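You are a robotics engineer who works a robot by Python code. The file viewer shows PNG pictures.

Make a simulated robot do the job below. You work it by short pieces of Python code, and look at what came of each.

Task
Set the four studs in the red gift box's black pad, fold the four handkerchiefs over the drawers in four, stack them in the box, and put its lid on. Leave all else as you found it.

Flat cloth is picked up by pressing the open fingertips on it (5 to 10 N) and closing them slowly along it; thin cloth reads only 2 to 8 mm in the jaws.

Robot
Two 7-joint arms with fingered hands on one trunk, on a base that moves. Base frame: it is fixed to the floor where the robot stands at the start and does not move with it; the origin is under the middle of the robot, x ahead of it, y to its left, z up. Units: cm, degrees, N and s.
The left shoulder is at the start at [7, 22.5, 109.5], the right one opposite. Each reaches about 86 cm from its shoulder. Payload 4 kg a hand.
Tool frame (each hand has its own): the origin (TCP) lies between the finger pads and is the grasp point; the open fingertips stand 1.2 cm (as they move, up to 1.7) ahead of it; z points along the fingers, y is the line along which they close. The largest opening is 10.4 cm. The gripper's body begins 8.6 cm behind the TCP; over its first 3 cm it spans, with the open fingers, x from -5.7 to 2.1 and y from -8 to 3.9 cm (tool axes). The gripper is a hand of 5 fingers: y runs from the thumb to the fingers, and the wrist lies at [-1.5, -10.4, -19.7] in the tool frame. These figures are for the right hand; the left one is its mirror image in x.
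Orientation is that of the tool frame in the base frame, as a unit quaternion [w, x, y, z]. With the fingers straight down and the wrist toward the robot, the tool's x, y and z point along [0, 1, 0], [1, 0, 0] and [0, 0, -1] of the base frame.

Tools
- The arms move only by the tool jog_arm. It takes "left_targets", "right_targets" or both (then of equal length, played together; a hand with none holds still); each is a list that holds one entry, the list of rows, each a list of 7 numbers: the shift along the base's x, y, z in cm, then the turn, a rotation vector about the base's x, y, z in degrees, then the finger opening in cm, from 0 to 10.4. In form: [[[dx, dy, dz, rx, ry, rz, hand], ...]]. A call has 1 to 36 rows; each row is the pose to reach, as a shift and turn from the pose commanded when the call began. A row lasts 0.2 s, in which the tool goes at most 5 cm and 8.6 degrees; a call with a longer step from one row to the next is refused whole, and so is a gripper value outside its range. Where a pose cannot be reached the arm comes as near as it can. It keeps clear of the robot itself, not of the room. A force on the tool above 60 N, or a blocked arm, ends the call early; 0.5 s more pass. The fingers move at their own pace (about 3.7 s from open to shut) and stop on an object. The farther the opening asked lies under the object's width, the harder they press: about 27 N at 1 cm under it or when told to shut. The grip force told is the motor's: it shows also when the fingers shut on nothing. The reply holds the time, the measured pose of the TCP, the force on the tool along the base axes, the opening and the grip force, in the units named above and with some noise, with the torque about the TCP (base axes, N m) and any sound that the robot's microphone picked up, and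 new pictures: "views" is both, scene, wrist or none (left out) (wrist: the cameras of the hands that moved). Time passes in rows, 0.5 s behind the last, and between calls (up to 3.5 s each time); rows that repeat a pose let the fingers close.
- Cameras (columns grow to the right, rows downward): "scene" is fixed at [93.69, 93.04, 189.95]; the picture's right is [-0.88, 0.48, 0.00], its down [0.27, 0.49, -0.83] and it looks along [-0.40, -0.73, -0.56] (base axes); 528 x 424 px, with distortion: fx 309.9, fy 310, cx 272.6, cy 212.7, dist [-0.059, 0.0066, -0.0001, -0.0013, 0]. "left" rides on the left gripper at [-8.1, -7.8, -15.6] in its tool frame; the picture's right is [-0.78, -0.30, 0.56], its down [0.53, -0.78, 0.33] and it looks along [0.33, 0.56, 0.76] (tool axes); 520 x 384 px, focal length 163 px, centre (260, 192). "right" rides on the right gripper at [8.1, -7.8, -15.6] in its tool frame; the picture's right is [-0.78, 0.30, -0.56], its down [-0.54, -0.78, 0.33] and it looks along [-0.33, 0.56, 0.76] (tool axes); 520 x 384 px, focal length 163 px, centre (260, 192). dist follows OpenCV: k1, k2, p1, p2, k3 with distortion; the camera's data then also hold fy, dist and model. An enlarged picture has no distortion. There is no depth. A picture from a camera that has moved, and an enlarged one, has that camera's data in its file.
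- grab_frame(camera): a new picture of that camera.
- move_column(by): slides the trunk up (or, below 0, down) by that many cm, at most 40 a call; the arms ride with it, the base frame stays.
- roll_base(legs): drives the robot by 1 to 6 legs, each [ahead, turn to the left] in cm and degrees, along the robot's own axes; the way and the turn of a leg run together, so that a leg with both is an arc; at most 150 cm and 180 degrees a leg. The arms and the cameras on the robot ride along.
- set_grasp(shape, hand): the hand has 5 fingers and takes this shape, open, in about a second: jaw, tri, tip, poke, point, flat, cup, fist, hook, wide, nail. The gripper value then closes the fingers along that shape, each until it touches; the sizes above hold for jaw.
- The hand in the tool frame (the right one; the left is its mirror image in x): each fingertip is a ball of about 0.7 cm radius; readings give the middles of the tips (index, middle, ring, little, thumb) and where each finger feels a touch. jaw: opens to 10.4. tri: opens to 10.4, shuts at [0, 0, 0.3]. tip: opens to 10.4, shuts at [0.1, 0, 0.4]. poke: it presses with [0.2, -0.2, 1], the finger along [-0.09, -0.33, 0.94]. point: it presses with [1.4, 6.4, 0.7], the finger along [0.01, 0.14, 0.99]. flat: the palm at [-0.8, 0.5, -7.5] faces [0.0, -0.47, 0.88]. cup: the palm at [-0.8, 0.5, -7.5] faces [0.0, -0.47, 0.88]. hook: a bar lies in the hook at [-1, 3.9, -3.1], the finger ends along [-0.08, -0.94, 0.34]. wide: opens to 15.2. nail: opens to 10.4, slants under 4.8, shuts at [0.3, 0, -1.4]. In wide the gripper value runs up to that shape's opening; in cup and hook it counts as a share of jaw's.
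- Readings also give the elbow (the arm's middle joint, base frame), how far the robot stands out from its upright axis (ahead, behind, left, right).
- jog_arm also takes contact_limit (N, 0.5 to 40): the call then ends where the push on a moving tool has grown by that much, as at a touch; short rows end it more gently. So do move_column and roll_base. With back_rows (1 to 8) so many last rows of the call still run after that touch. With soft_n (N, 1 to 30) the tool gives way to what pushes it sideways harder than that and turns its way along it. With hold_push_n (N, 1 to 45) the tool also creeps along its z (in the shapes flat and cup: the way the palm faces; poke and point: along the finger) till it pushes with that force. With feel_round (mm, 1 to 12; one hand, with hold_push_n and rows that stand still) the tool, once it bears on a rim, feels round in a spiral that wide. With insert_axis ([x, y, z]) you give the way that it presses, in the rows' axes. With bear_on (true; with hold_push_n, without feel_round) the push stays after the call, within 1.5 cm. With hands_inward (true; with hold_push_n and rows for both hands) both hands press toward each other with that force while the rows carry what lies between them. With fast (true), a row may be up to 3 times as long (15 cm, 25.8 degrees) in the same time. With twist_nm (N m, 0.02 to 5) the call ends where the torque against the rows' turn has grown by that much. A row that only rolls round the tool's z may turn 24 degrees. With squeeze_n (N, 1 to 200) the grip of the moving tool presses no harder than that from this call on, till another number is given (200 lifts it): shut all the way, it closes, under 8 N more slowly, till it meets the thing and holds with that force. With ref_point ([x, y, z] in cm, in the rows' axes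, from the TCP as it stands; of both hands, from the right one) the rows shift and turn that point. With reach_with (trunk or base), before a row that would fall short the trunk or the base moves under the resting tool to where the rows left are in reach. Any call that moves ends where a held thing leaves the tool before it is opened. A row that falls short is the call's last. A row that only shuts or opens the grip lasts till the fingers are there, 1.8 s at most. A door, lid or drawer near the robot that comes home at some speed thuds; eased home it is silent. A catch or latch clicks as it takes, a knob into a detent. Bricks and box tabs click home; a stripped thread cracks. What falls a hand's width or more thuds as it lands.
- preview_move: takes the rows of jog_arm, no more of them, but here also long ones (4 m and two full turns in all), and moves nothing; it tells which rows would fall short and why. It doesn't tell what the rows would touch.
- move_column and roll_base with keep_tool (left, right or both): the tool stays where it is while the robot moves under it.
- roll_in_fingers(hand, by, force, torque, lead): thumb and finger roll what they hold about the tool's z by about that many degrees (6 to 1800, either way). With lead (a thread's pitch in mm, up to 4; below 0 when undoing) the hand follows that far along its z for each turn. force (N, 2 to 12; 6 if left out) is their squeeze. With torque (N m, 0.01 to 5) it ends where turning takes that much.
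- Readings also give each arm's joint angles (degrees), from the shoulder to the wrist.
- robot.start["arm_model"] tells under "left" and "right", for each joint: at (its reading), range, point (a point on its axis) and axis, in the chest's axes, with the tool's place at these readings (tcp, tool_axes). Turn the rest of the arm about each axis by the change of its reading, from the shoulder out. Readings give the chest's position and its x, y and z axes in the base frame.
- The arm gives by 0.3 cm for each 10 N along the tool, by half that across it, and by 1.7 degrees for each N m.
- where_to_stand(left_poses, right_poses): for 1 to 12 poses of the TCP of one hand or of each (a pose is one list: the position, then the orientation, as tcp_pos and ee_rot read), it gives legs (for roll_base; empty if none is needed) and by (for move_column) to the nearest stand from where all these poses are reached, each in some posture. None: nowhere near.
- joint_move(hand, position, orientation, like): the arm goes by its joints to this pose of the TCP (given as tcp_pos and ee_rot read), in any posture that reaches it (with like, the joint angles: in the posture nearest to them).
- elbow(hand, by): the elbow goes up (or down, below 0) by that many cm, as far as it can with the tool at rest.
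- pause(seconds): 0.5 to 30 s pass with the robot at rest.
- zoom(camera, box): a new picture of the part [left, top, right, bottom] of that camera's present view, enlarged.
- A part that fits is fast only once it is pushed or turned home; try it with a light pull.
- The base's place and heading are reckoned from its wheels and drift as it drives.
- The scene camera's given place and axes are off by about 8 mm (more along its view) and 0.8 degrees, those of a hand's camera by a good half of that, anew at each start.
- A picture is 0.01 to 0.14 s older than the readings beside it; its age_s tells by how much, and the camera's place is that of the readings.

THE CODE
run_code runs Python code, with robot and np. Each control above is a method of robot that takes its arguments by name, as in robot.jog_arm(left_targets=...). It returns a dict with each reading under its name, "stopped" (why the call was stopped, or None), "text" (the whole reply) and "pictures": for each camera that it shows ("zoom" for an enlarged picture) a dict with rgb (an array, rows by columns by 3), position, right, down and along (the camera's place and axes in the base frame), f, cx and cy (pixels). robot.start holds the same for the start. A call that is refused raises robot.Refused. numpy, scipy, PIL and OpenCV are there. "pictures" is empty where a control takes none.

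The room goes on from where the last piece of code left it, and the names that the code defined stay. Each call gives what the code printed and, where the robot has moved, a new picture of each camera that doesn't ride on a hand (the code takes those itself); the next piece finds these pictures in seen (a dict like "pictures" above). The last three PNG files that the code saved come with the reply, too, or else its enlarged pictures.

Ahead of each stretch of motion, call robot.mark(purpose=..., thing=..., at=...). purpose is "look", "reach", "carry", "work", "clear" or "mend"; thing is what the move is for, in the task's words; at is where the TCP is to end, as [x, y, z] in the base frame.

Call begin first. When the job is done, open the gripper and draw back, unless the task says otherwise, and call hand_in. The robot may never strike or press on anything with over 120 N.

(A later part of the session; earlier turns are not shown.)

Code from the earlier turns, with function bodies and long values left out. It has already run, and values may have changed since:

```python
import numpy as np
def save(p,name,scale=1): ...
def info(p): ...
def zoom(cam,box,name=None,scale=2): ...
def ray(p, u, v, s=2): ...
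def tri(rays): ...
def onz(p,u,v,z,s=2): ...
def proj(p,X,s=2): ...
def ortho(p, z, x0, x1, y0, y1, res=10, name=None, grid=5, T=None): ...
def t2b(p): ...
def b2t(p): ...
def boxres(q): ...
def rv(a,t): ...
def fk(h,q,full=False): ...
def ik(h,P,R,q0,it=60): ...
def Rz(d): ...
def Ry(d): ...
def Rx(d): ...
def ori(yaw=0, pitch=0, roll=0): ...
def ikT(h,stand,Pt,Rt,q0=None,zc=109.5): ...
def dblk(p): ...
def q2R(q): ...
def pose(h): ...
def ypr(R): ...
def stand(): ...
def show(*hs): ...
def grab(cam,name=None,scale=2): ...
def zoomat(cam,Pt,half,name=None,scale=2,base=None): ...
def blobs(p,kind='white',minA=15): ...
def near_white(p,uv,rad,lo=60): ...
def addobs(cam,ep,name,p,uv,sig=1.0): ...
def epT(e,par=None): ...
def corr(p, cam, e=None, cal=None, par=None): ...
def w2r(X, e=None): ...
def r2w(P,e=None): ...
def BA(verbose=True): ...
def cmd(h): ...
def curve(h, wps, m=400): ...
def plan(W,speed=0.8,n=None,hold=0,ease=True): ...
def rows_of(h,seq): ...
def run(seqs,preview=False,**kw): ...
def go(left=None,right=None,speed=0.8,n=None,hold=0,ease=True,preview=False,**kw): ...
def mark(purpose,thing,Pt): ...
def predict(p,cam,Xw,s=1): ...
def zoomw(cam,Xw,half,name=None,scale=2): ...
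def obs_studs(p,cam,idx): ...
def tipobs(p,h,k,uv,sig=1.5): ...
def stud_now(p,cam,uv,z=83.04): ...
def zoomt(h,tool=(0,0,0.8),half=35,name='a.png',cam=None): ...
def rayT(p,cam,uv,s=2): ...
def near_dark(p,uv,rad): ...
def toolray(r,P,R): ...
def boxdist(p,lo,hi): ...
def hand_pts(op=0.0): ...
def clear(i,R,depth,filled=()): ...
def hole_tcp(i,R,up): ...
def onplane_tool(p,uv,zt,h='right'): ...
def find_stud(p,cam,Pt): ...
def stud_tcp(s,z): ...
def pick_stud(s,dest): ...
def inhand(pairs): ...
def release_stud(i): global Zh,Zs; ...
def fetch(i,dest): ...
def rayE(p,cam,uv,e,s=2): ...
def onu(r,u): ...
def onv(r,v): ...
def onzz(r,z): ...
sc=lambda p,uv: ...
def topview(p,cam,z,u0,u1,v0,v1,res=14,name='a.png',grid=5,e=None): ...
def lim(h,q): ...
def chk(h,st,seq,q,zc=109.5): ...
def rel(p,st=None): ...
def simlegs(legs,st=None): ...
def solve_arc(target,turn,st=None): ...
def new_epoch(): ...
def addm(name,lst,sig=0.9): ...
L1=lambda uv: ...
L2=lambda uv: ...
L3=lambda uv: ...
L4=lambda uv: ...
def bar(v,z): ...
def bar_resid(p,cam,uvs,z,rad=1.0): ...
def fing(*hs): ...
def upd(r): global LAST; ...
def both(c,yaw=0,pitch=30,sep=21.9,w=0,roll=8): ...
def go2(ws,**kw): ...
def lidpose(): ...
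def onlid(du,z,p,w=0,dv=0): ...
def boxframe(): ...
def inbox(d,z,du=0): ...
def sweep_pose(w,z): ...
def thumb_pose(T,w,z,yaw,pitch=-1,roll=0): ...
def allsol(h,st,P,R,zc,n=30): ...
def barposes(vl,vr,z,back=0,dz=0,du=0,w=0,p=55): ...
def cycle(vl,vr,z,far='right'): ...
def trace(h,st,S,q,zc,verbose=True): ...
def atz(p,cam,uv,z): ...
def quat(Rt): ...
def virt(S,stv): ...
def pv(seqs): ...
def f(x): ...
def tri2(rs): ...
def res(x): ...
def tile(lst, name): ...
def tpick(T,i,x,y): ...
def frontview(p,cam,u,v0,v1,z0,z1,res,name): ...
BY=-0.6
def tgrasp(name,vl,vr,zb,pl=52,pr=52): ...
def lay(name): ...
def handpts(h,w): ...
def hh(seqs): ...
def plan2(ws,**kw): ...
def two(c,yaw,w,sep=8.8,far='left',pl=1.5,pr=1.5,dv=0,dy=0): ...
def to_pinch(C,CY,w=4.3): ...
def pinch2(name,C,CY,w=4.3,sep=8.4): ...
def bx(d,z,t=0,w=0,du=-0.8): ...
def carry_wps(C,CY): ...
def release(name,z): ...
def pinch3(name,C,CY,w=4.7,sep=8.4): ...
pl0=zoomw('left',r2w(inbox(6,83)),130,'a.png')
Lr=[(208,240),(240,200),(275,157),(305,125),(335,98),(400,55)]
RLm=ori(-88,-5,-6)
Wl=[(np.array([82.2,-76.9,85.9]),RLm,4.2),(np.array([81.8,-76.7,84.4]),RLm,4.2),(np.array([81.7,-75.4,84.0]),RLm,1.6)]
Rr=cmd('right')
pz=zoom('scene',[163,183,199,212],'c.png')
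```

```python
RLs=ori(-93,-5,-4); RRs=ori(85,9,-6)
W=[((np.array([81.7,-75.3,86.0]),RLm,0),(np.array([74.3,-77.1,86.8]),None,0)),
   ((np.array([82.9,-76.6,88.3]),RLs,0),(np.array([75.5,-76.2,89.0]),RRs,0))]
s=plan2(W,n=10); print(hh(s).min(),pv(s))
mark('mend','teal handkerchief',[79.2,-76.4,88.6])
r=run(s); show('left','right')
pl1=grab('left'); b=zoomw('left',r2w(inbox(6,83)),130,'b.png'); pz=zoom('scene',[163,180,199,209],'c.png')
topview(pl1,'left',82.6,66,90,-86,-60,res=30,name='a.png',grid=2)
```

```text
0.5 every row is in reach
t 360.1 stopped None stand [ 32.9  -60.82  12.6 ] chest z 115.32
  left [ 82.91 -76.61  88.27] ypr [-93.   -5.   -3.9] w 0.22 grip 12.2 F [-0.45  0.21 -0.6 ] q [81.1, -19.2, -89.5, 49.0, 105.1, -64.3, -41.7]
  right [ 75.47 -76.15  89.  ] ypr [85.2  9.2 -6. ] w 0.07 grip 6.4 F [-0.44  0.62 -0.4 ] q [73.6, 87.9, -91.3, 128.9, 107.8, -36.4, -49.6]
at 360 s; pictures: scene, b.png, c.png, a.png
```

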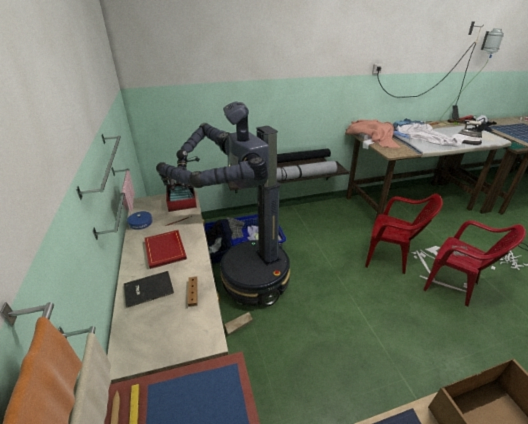

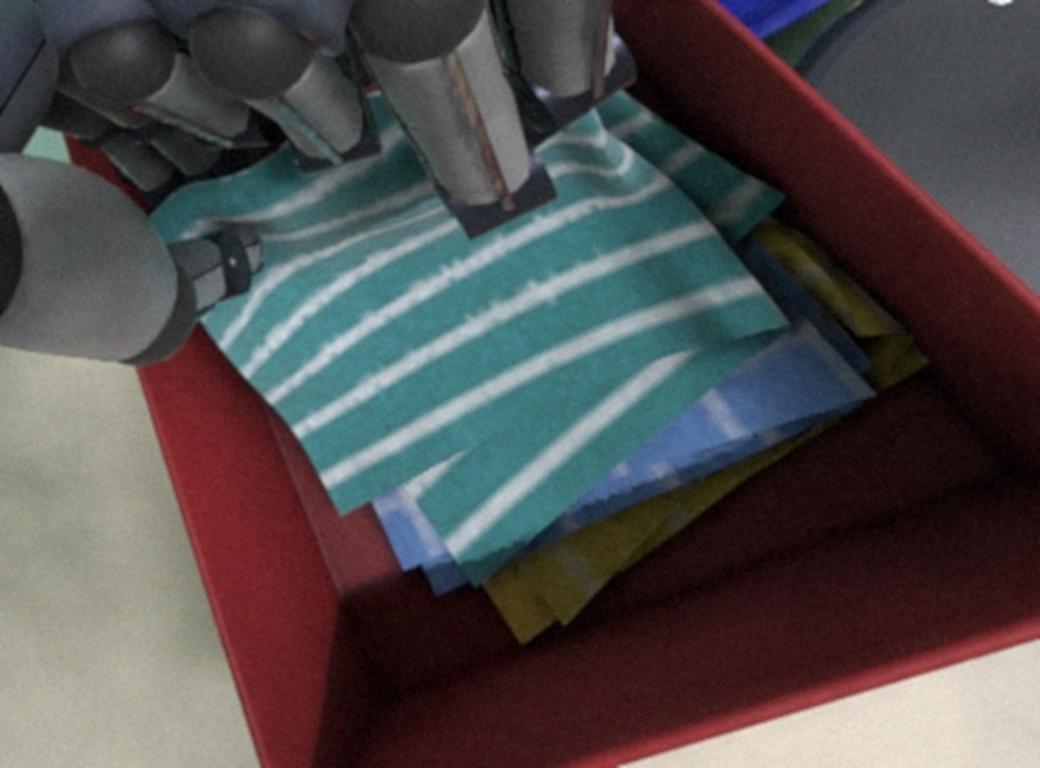

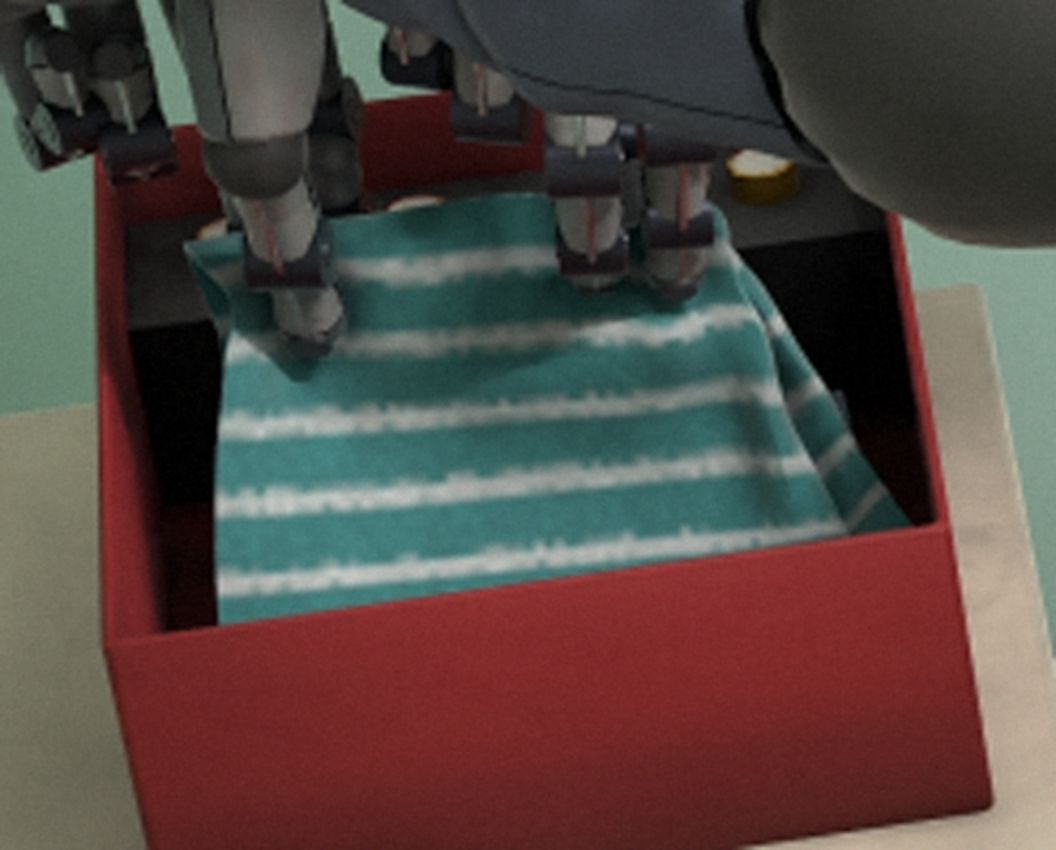

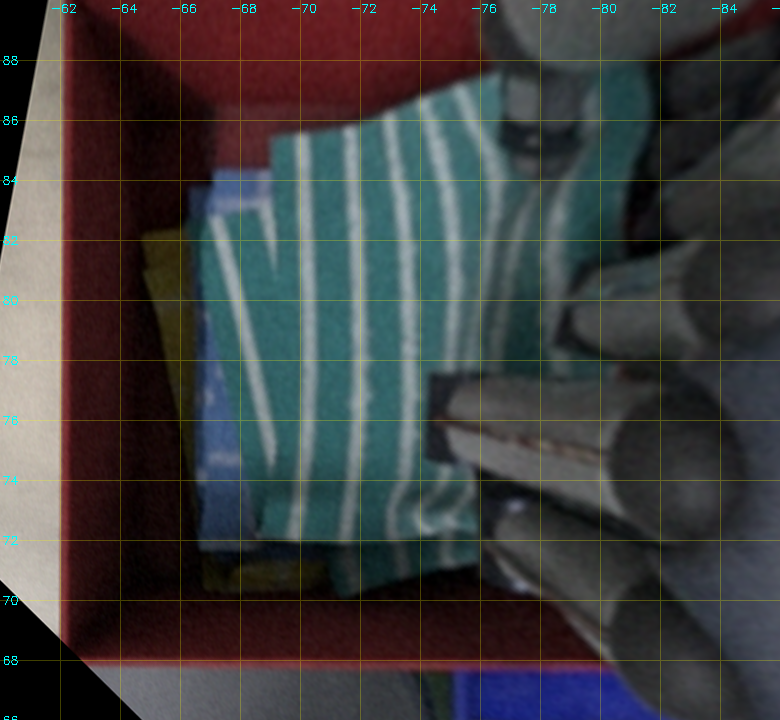

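```python
def bx2(d,z,t=0,du=0.6,w=0,dz=-1.2,dd=0):
    return ((inbox(d+dd,z+dz,du+3.75),ori(BY-90,1.5-t,-3),w),(inbox(d,z,du-3.75),ori(BY+90,1.5+t,-6),w))
W=[bx2(10,95,5),bx2(4,100,2),bx2(-3,99,0),bx2(-3.8,95.8,0)]
s=plan2(W,speed=0.45); t=pv(s); print(hh(s).min(),t); assert t.startswith('every')
mark('mend','teal handkerchief',inbox(-3.8,95.5,0.6))
r=run(s); show('left','right'); print(r['stopped'])
a=zoomt('right',(0,0,3),75,'a.png'); b=zoomt('right',(0,0,4),75,'b.png',cam='left'); pz=zoom('scene',[155,176,205,216],'c.png')
```

```text
0.5 every row is in reach
t 363.4 stopped None stand [ 32.9  -60.82  12.6 ] chest z 115.52
  left [ 83.03 -60.28  94.55] ypr [-90.8   1.3  -3.1] w 0.22 grip 12.3 F [0.29 0.06 0.5 ] q [83.8, 12.0, -83.7, 78.6, 109.8, -65.5, -41.4]
  right [ 75.51 -60.2   95.77] ypr [89.7  1.7 -6. ] w 0.07 grip 7.4 F [-0.23 -0.36  2.  ] q [89.1, 54.3, -89.6, 127.8, 86.2, -51.1, -4.4]
None
at 364 s; pictures: scene, a.png, b.png, c.png
```

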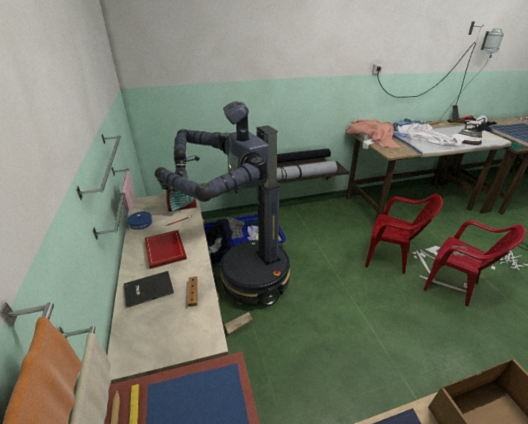

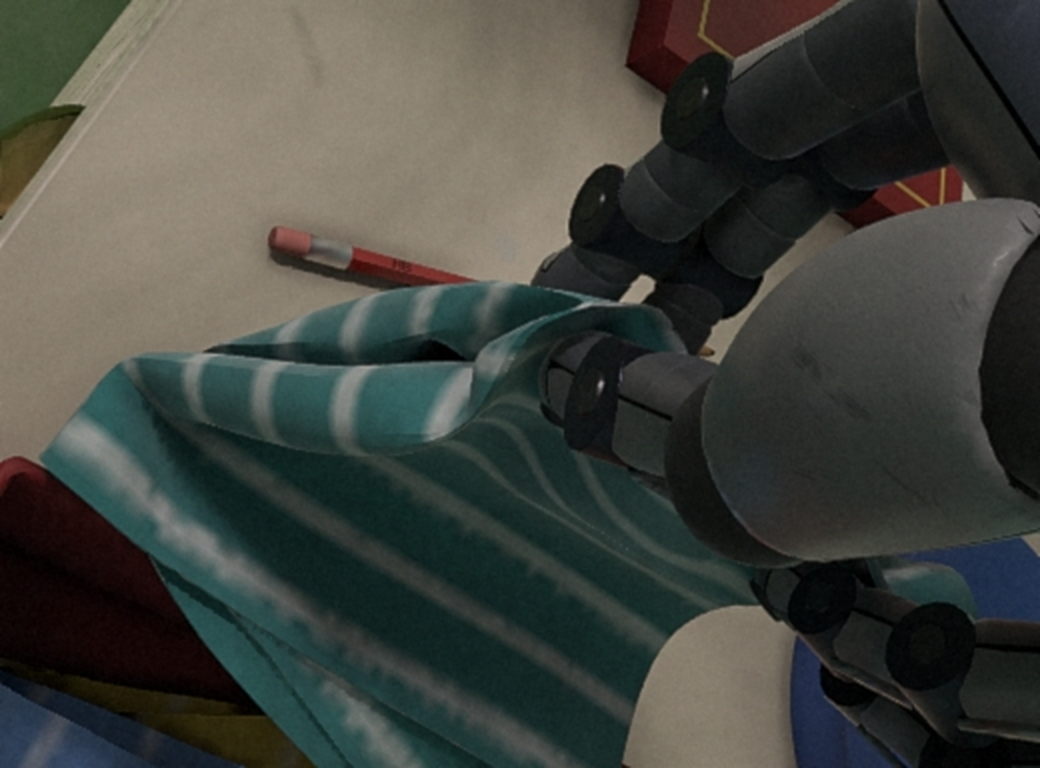

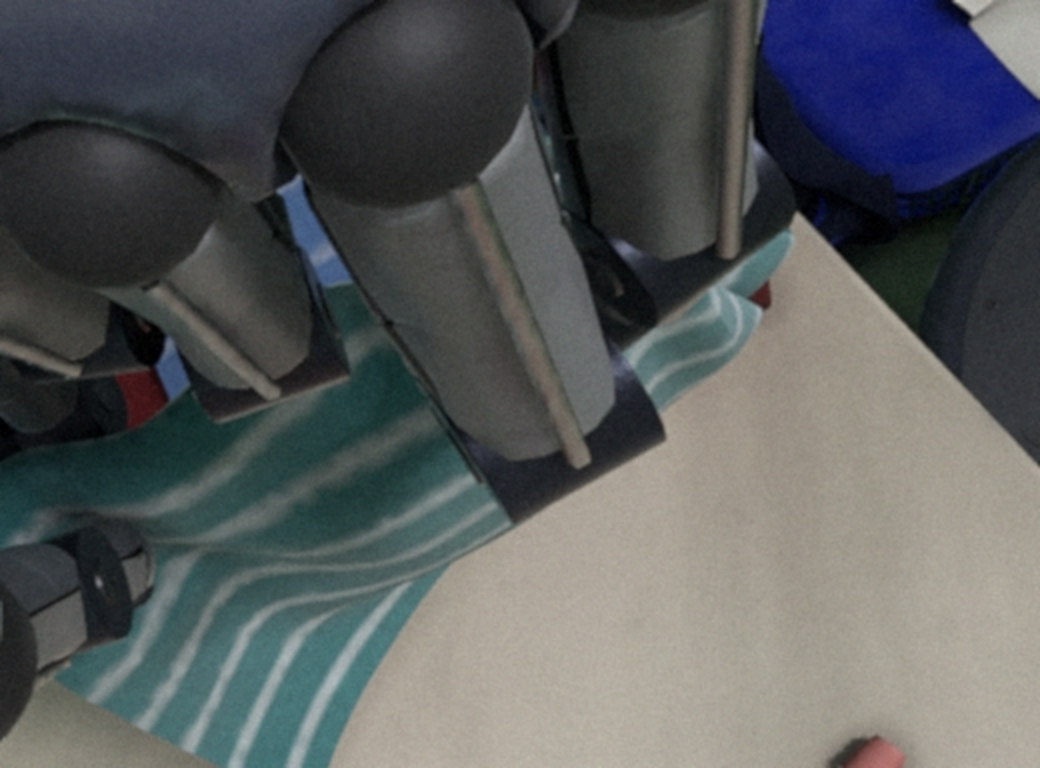

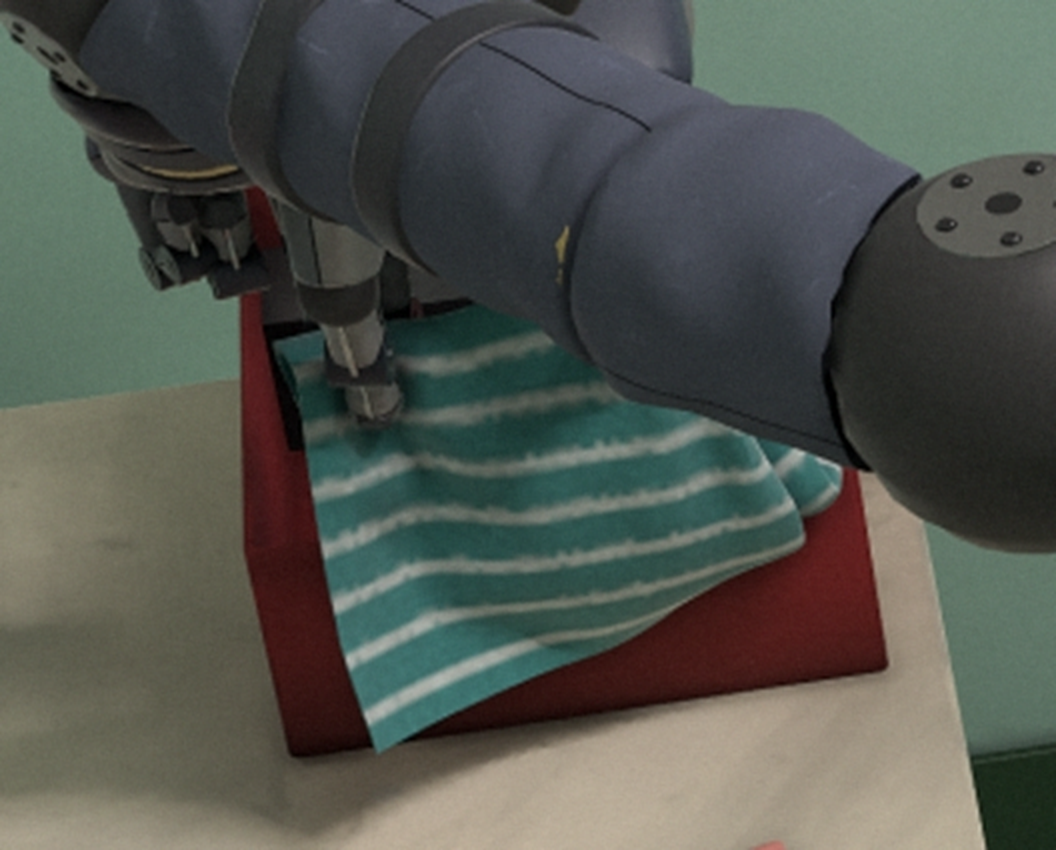

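```python
W=[bx2(-7.5,98.5,0),bx2(-9.5,97.5,0)]
s=plan2(W,speed=0.35); t=pv(s); print(hh(s).min(),t); assert t.startswith('every')
mark('mend','teal handkerchief',inbox(-9.5,97,0.6))
r=run(s); show('left','right'); print(r['stopped'])
a=zoomt('right',(0,0,4),85,'a.png'); b=zoomt('right',(0,0,6),85,'b.png',cam='left'); pz=zoom('scene',[155,176,205,216],'c.png')
```

```text
0.7 every row is in reach
t 365.3 stopped None stand [ 32.9  -60.82  12.6 ] chest z 115.52
  left [ 83.12 -54.62  96.28] ypr [-90.8   1.3  -3.1] w 0.22 grip 11.4 F [ 1.09 -0.79  0.1 ] q [83.9, 19.3, -80.7, 81.4, 111.6, -70.0, -44.6]
  right [ 75.64 -54.57  97.47] ypr [89.7  1.7 -6. ] w 0.07 grip 7.3 F [-0.21  0.98  0.4 ] q [90.8, 43.1, -88.1, 122.8, 83.8, -53.3, 3.2]
None
at 367 s; pictures: scene, a.png, b.png, c.png
```

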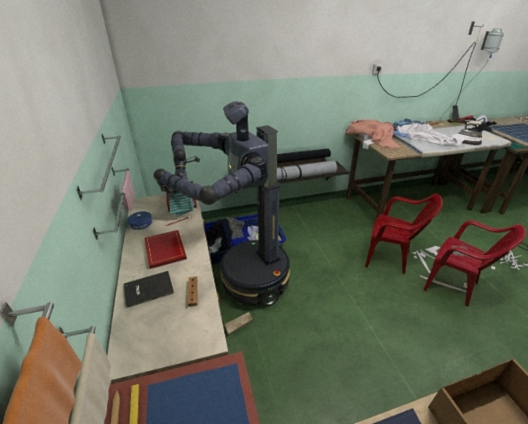

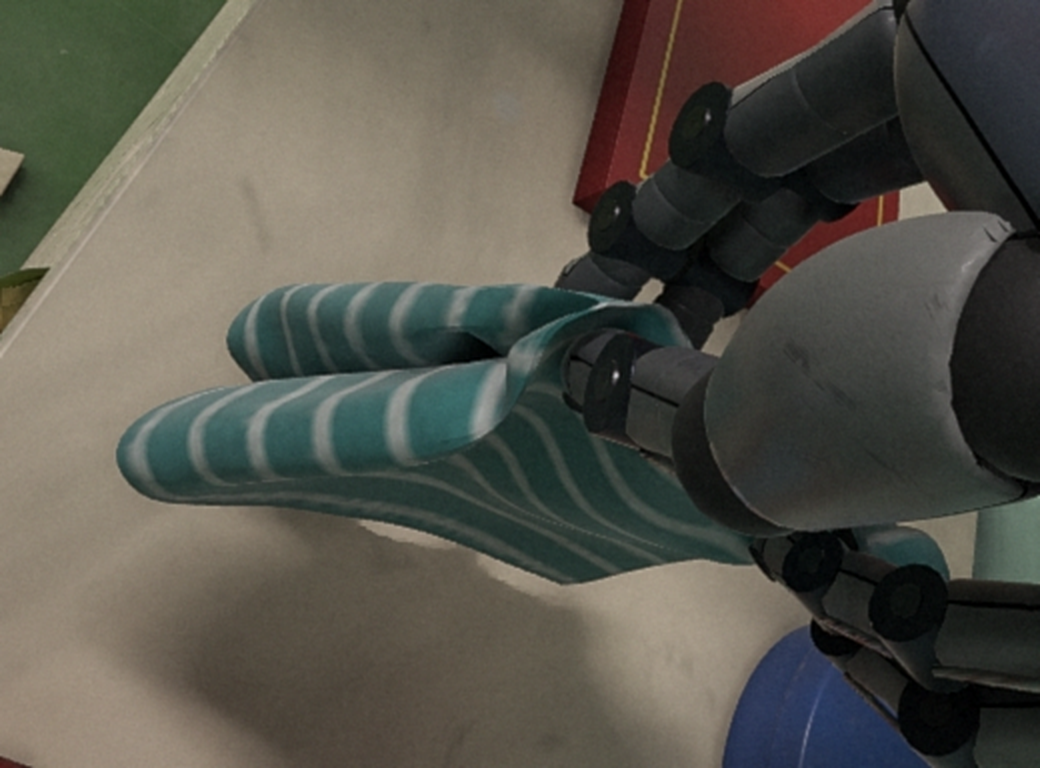

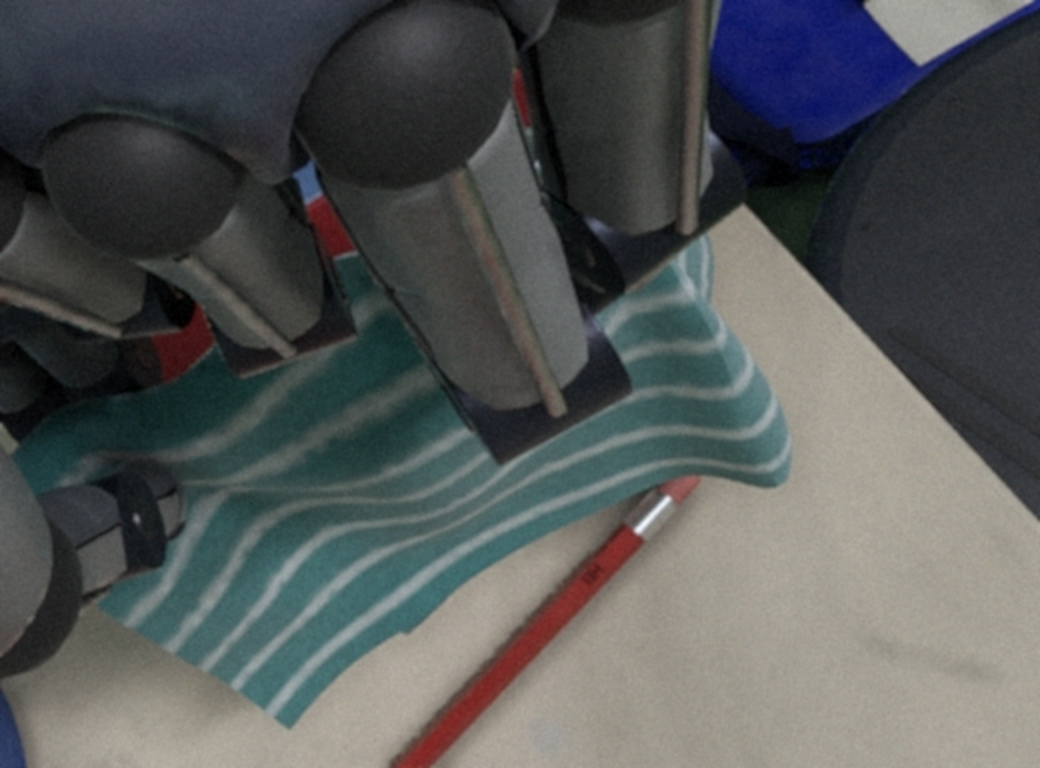

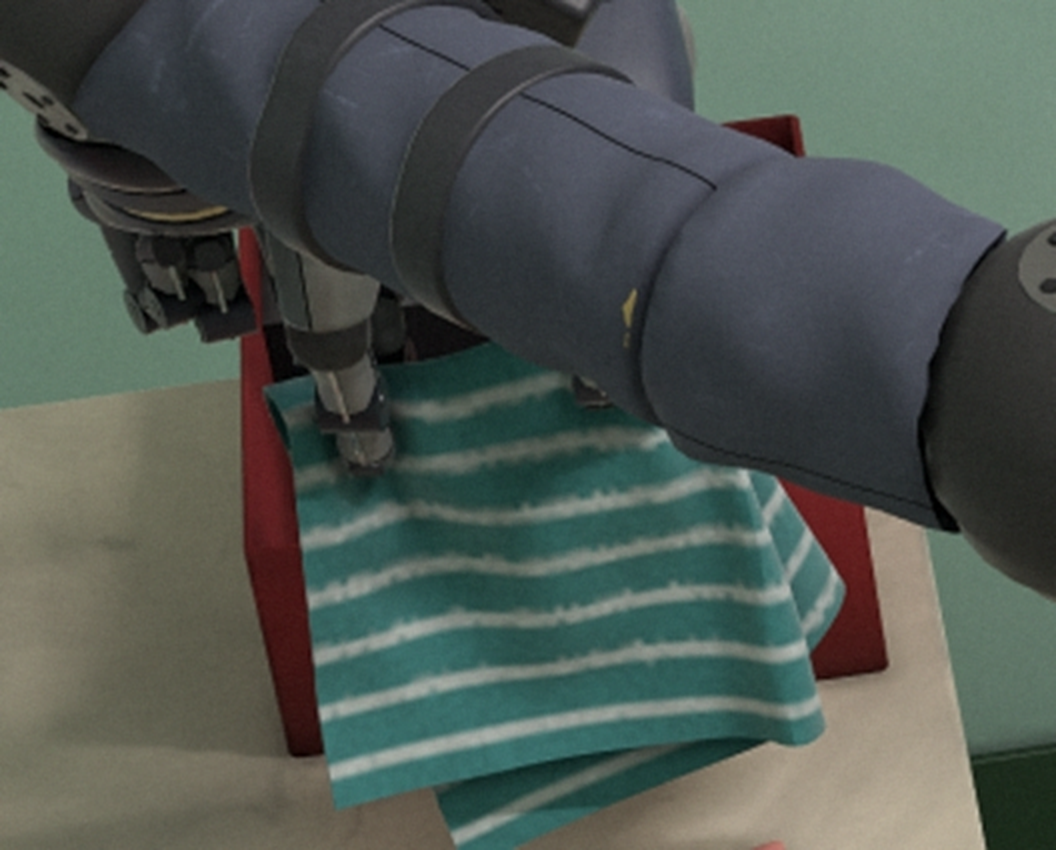

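```python
def tiltpose(Pr,a,rl,rr,wl=0,off=(7.5,-1.2),yaw=BY):
    t=np.radians(a); u=off[0]*np.cos(t)+off[1]*np.sin(t); z=-off[0]*np.sin(t)+off[1]*np.cos(t)
    Pr=np.array(Pr,float)
    return ((Pr+Rz(yaw)@np.array([u,0,z]),ori(yaw-90,1.5,-3-rl),wl),(Pr,ori(yaw+90,1.5,-6+rr),0))
for Pr in ([73,-53,101],[71,-50,101]):
  for a,rl,rr in ((45,45,40),(45,38,30),(45,30,22),(50,42,32)):
    W=[tiltpose(np.array(Pr)+[1,0,-1],a/2,rl/2,rr/2),tiltpose(Pr,a,rl,rr)]
    s=plan2(W,speed=0.5); print(Pr,a,rl,rr,hh(s).min(),pv(s)[:230])
```

```text
[73, -53, 101] 45 45 40 0.7 every row is in reach
[73, -53, 101] 45 38 30 0.7 every row is in reach
[73, -53, 101] 45 30 22 0.6 every row is in reach
[73, -53, 101] 50 42 32 0.7 every row is in reach
[71, -50, 101] 45 45 40 0.7 every row is in reach
[71, -50, 101] 45 38 30 0.7 every row is in reach
[71, -50, 101] 45 30 22 0.6 every row is in reach
[71, -50, 101] 50 42 32 0.7 every row is in reach
at 368 s; pictures: scene
```

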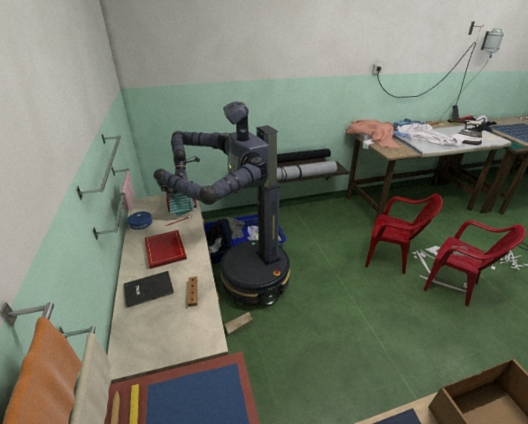

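```python
Pr=np.array([74,-53,101.])
W=[tiltpose(Pr+[0.8,-0.7,-1.2],22,20,18),tiltpose(Pr,45,42,38)]
s=plan2(W,speed=0.5); t=pv(s); assert t.startswith('every'),t
mark('mend','teal handkerchief',Pr)
r=run(s); show('left','right'); print(r['stopped'])
a=zoomw('right',r2w(Pr+[0,0,-7]),100,'a.png'); b=zoomw('left',r2w(Pr+[0,0,-8]),120,'b.png'); pz=zoomw('scene',r2w(Pr+[2,0,-7]),27,'c.png')
```

```text
t 370.6 stopped None stand [ 32.9  -60.82  12.6 ] chest z 116.07
  left [ 78.4  -53.01  94.84] ypr [-90.8   1.5 -44.9] w 0.22 grip 12.5 F [ 2.01 -0.8  -1.4 ] q [77.7, 7.8, -81.9, 51.9, 132.3, -98.7, -41.3]
  right [ 73.99 -52.97 100.99] ypr [89.4  1.4 32. ] w 0.07 grip 6.8 F [-2.03 -1.05 -0.3 ] q [83.3, 36.4, -80.0, 99.5, 123.9, -65.8, -10.2]
None
at 371 s; pictures: scene, a.png, b.png, c.png
```

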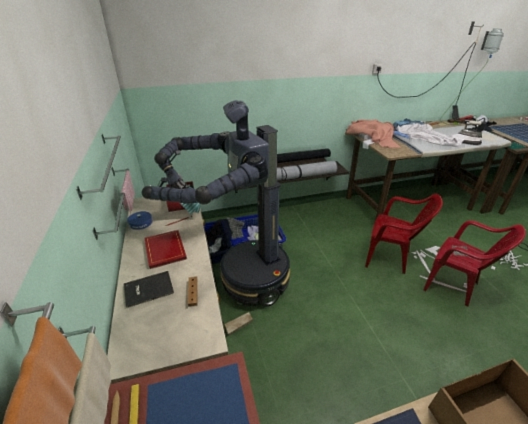

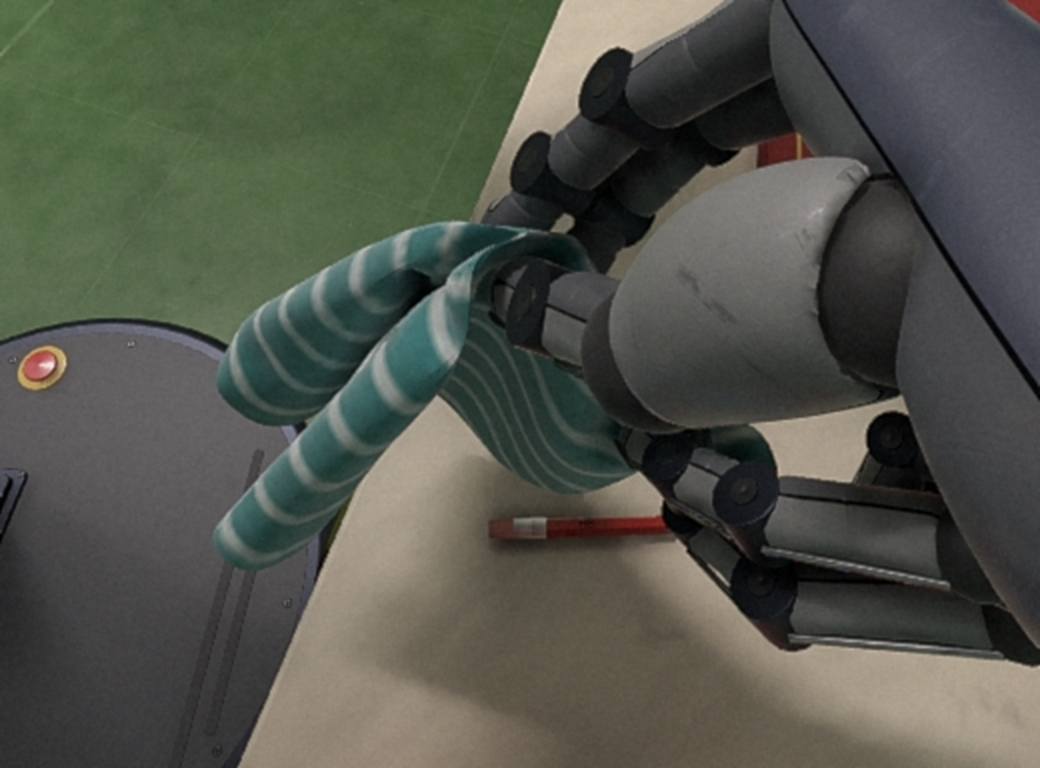

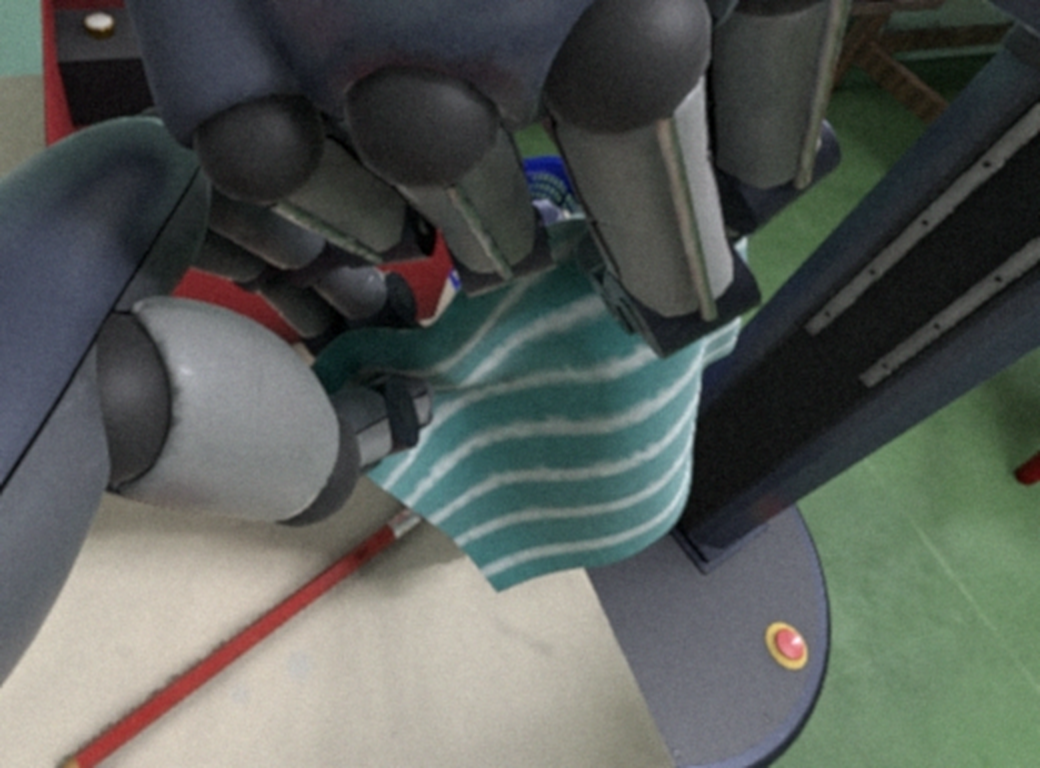

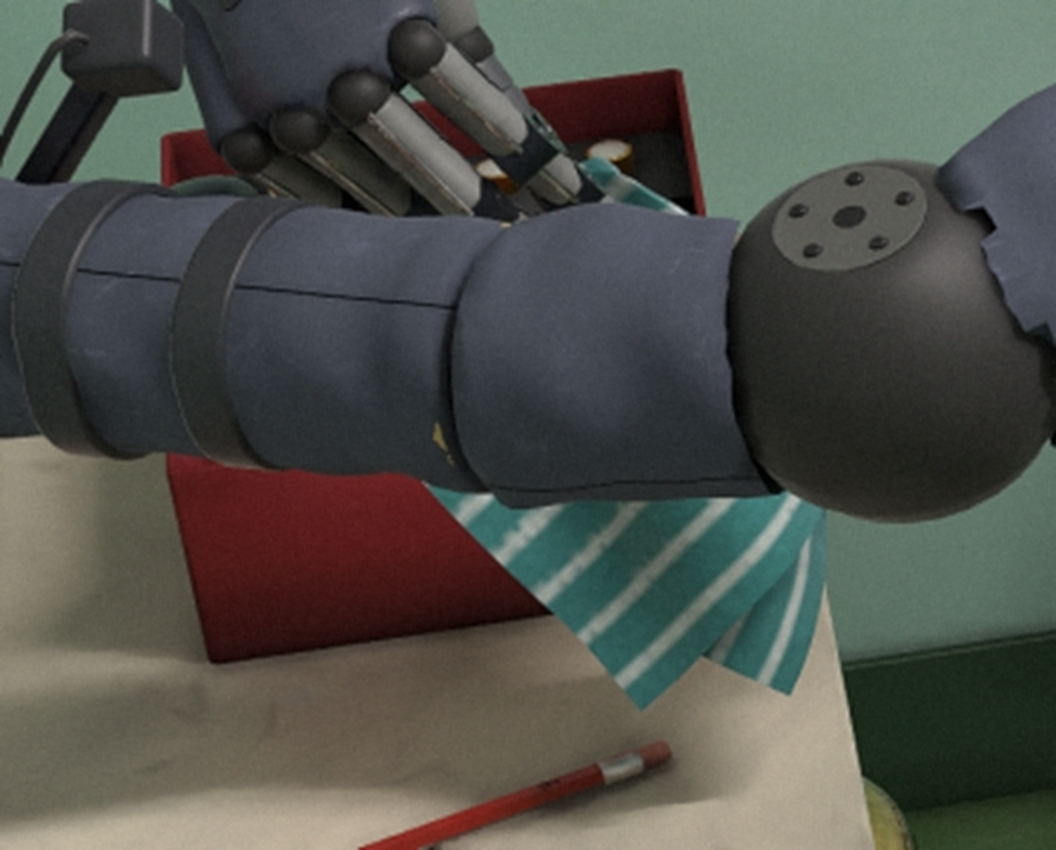

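```python
r=go(left=[(None,None,2.2)],n=1,hold=3); show('left','right')
a=zoomw('right',r2w(Pr+[2,0,-7]),100,'a.png'); b=zoomw('left',r2w(Pr+[2,0,-8]),120,'b.png'); pz=zoomw('scene',r2w(Pr+[2,0,-7]),27,'c.png')
```

```text
t 372.9 stopped None stand [ 32.9  -60.82  12.6 ] chest z 116.07
  left [ 78.42 -53.    94.84] ypr [-90.8   1.5 -44.9] w 2.18 grip 0.1 F [ 2.11 -0.78 -1.4 ] q [77.7, 7.8, -81.9, 51.9, 132.2, -98.7, -41.3]
  right [ 73.97 -52.96 100.99] ypr [89.4  1.4 32. ] w 0.07 grip 6.6 F [-2.05 -0.95 -0.3 ] q [83.3, 36.4, -80.0, 99.5, 123.9, -65.8, -10.2]
at 373 s; pictures: scene, a.png, b.png, c.png
```

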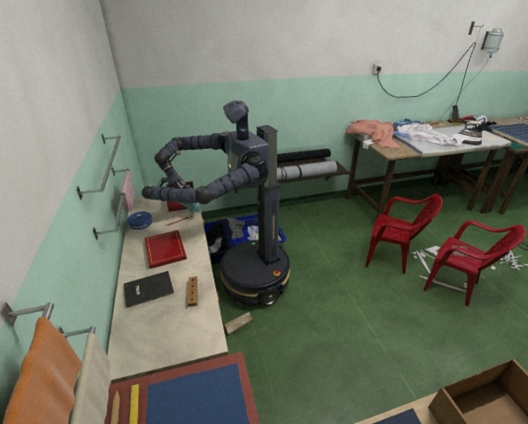

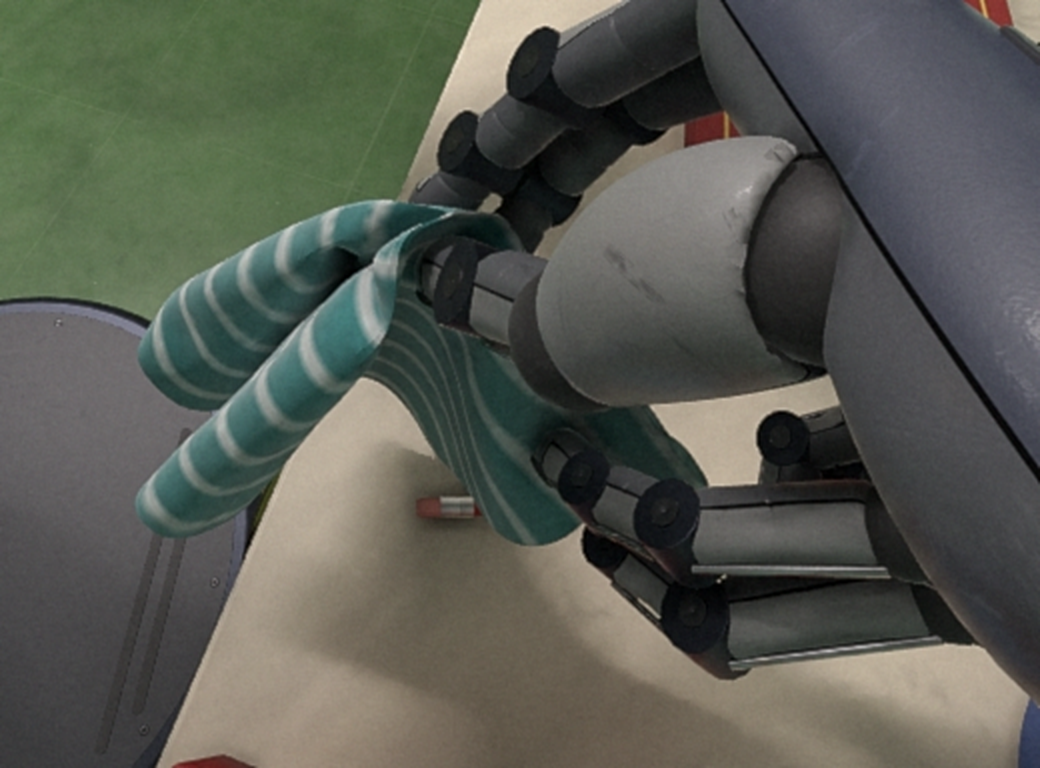

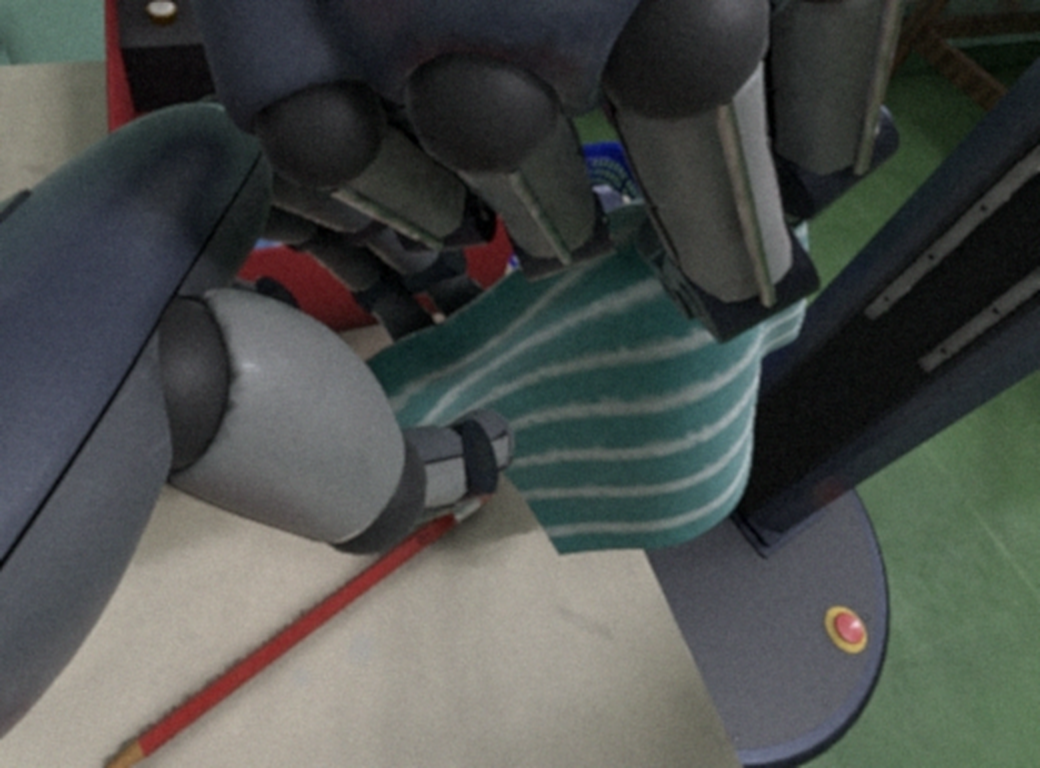

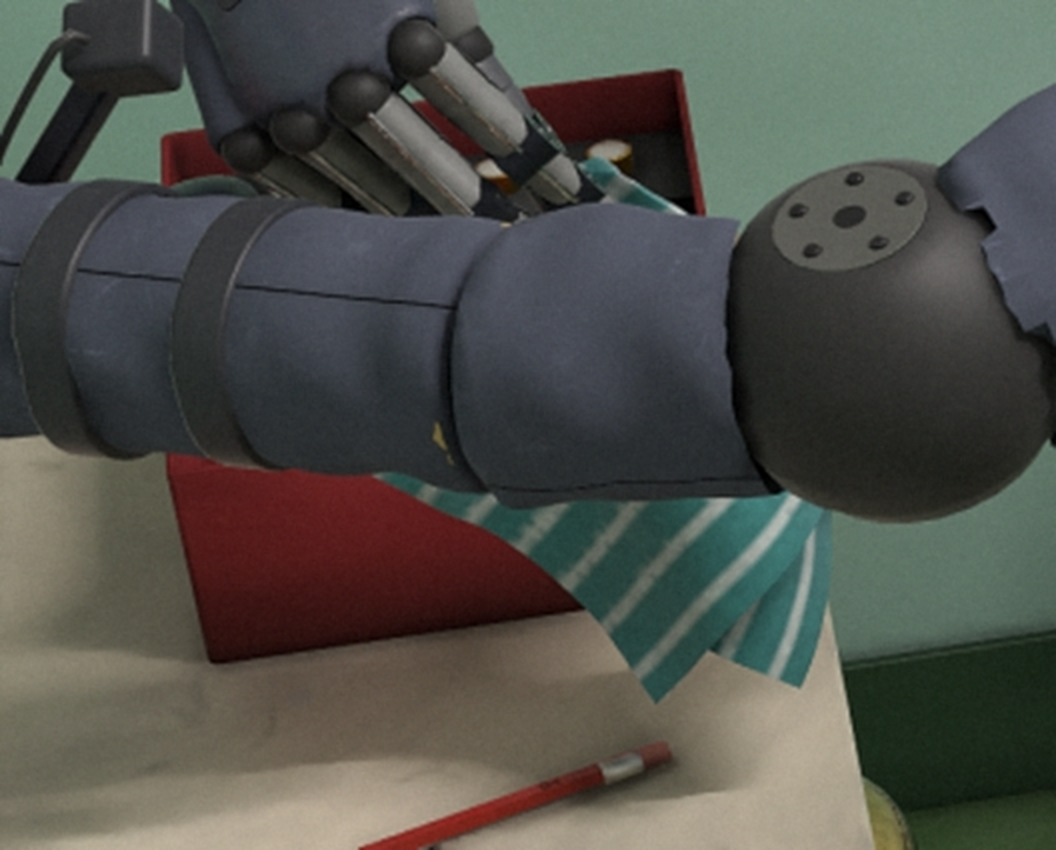

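```python
P,R,_=cmd('left')
r=go(left=[(P+0.5*R[:,2],R,1.0),(None,None,0)],n=4,hold=3,squeeze_n=13); show('left','right')
b=zoomt('left',(0,0,0),70,'b.png')
Pr2=np.array([75.5,-50,98.])
W=[tiltpose([74.7,-51.5,99.5],18,17,15,off=(7.5,-1.6)),tiltpose(Pr2,-14,-6,-6,off=(7.5,-1.6))]
s=plan2(W,speed=0.5); t=pv(s); print(hh(s).min(),t)
```

```text
t 376.1 stopped None stand [ 32.9  -60.82  12.6 ] chest z 116.07
  left [ 78.1  -53.03  94.54] ypr [-90.8   1.5 -44.9] w 0.0 grip 12.8 F [ 0.79 -1.77  0.2 ] q [77.3, 8.4, -81.9, 53.2, 132.0, -98.1, -41.0]
  right [ 73.97 -52.96 100.97] ypr [89.4  1.4 32. ] w 0.07 grip 6.6 F [-1.66 -0.87 -0.8 ] q [83.2, 36.4, -80.0, 99.5, 123.9, -65.8, -10.2]
0.6 every row is in reach
at 376 s; pictures: scene, b.png
```

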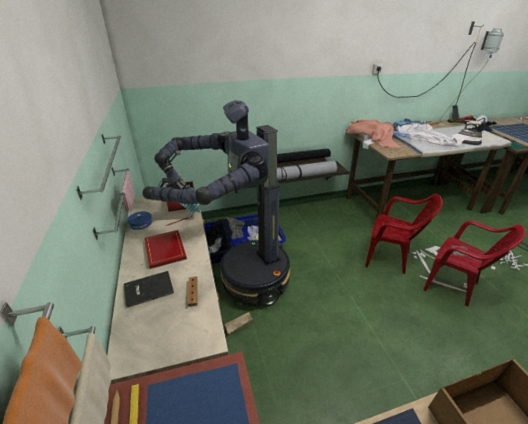

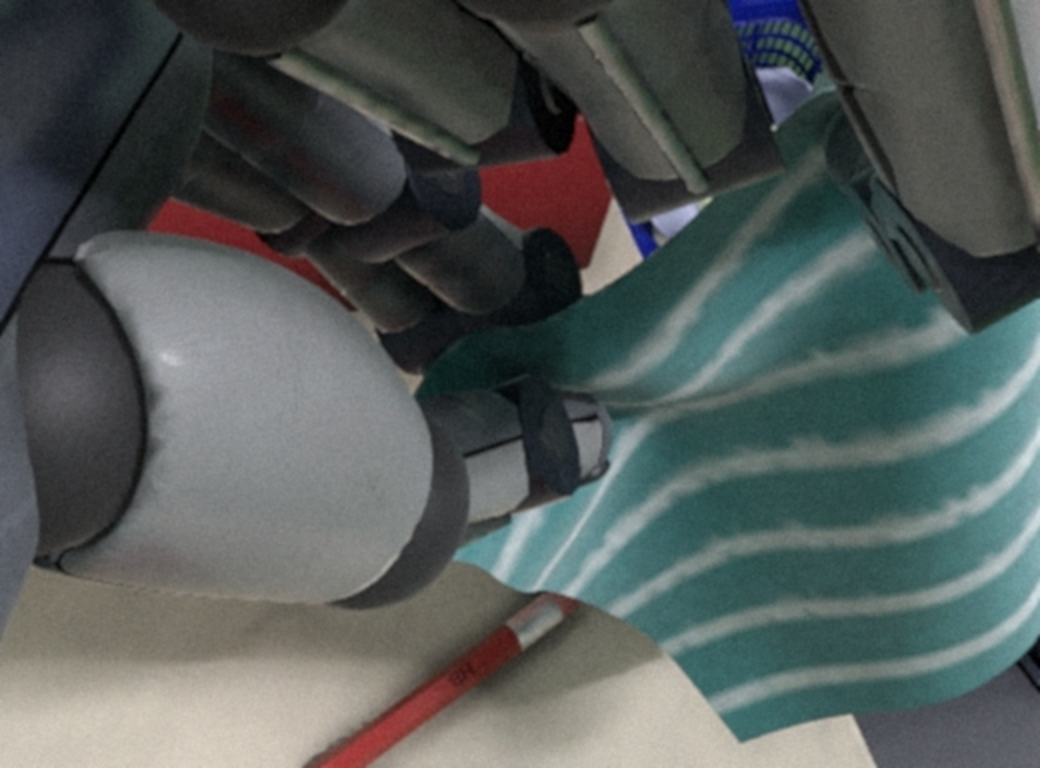

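```python
Pr2=np.array([77,-50,96.5])
W=[tiltpose([75.3,-51.5,99],12,14,12,off=(7.4,-1.6)),tiltpose(Pr2,-26,-17,-14,off=(7.4,-1.6))]
s=plan2(W,speed=0.55); t=pv(s); print(hh(s).min(),t); assert t.startswith('every')
mark('mend','teal handkerchief',Pr2)
r=run(s); show('left','right')
r=go(right=[(None,None,3.0)],n=1,hold=3); show('left','right')
a=zoomw('right',r2w(Pr2+[0,0,-4]),90,'a.png'); b=zoomw('left',r2w(Pr2+[3,0,-6]),110,'b.png'); pz=zoomw('scene',r2w(Pr2+[3,0,-5]),24,'c.png')
```

```text
0.3 every row is in reach
t 379.6 stopped None stand [ 32.9  -60.82  12.6 ] chest z 115.98
  left [ 84.29 -50.05  98.34] ypr [-90.6   1.3  14. ] w 0.0 grip 12.8 F [-0.59 -1.05 -0.1 ] q [84.2, 30.8, -79.4, 95.3, 102.0, -60.6, -47.1]
  right [ 76.95 -49.99  96.46] ypr [ 89.5   1.5 -19.8] w 0.07 grip 6.8 F [-0.77  1.68  1.8 ] q [91.4, 33.7, -92.9, 123.6, 60.3, -54.9, 16.5]
t 381.2 stopped None stand [ 32.9  -60.82  12.6 ] chest z 115.98
  left [ 84.33 -50.03  98.3 ] ypr [-90.6   1.4  13.9] w 0.0 grip 13.0 F [-0.01 -0.92  0.1 ] q [84.2, 30.8, -79.4, 95.2, 102.1, -60.7, -47.2]
  right [ 76.96 -50.01  96.48] ypr [ 89.5   1.5 -19.8] w 2.92 grip 0.1 F [-1.43  1.43  1.6 ] q [91.4, 33.7, -92.9, 123.6, 60.4, -54.9, 16.5]
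at 383 s; pictures: scene, a.png, b.png, c.png
```

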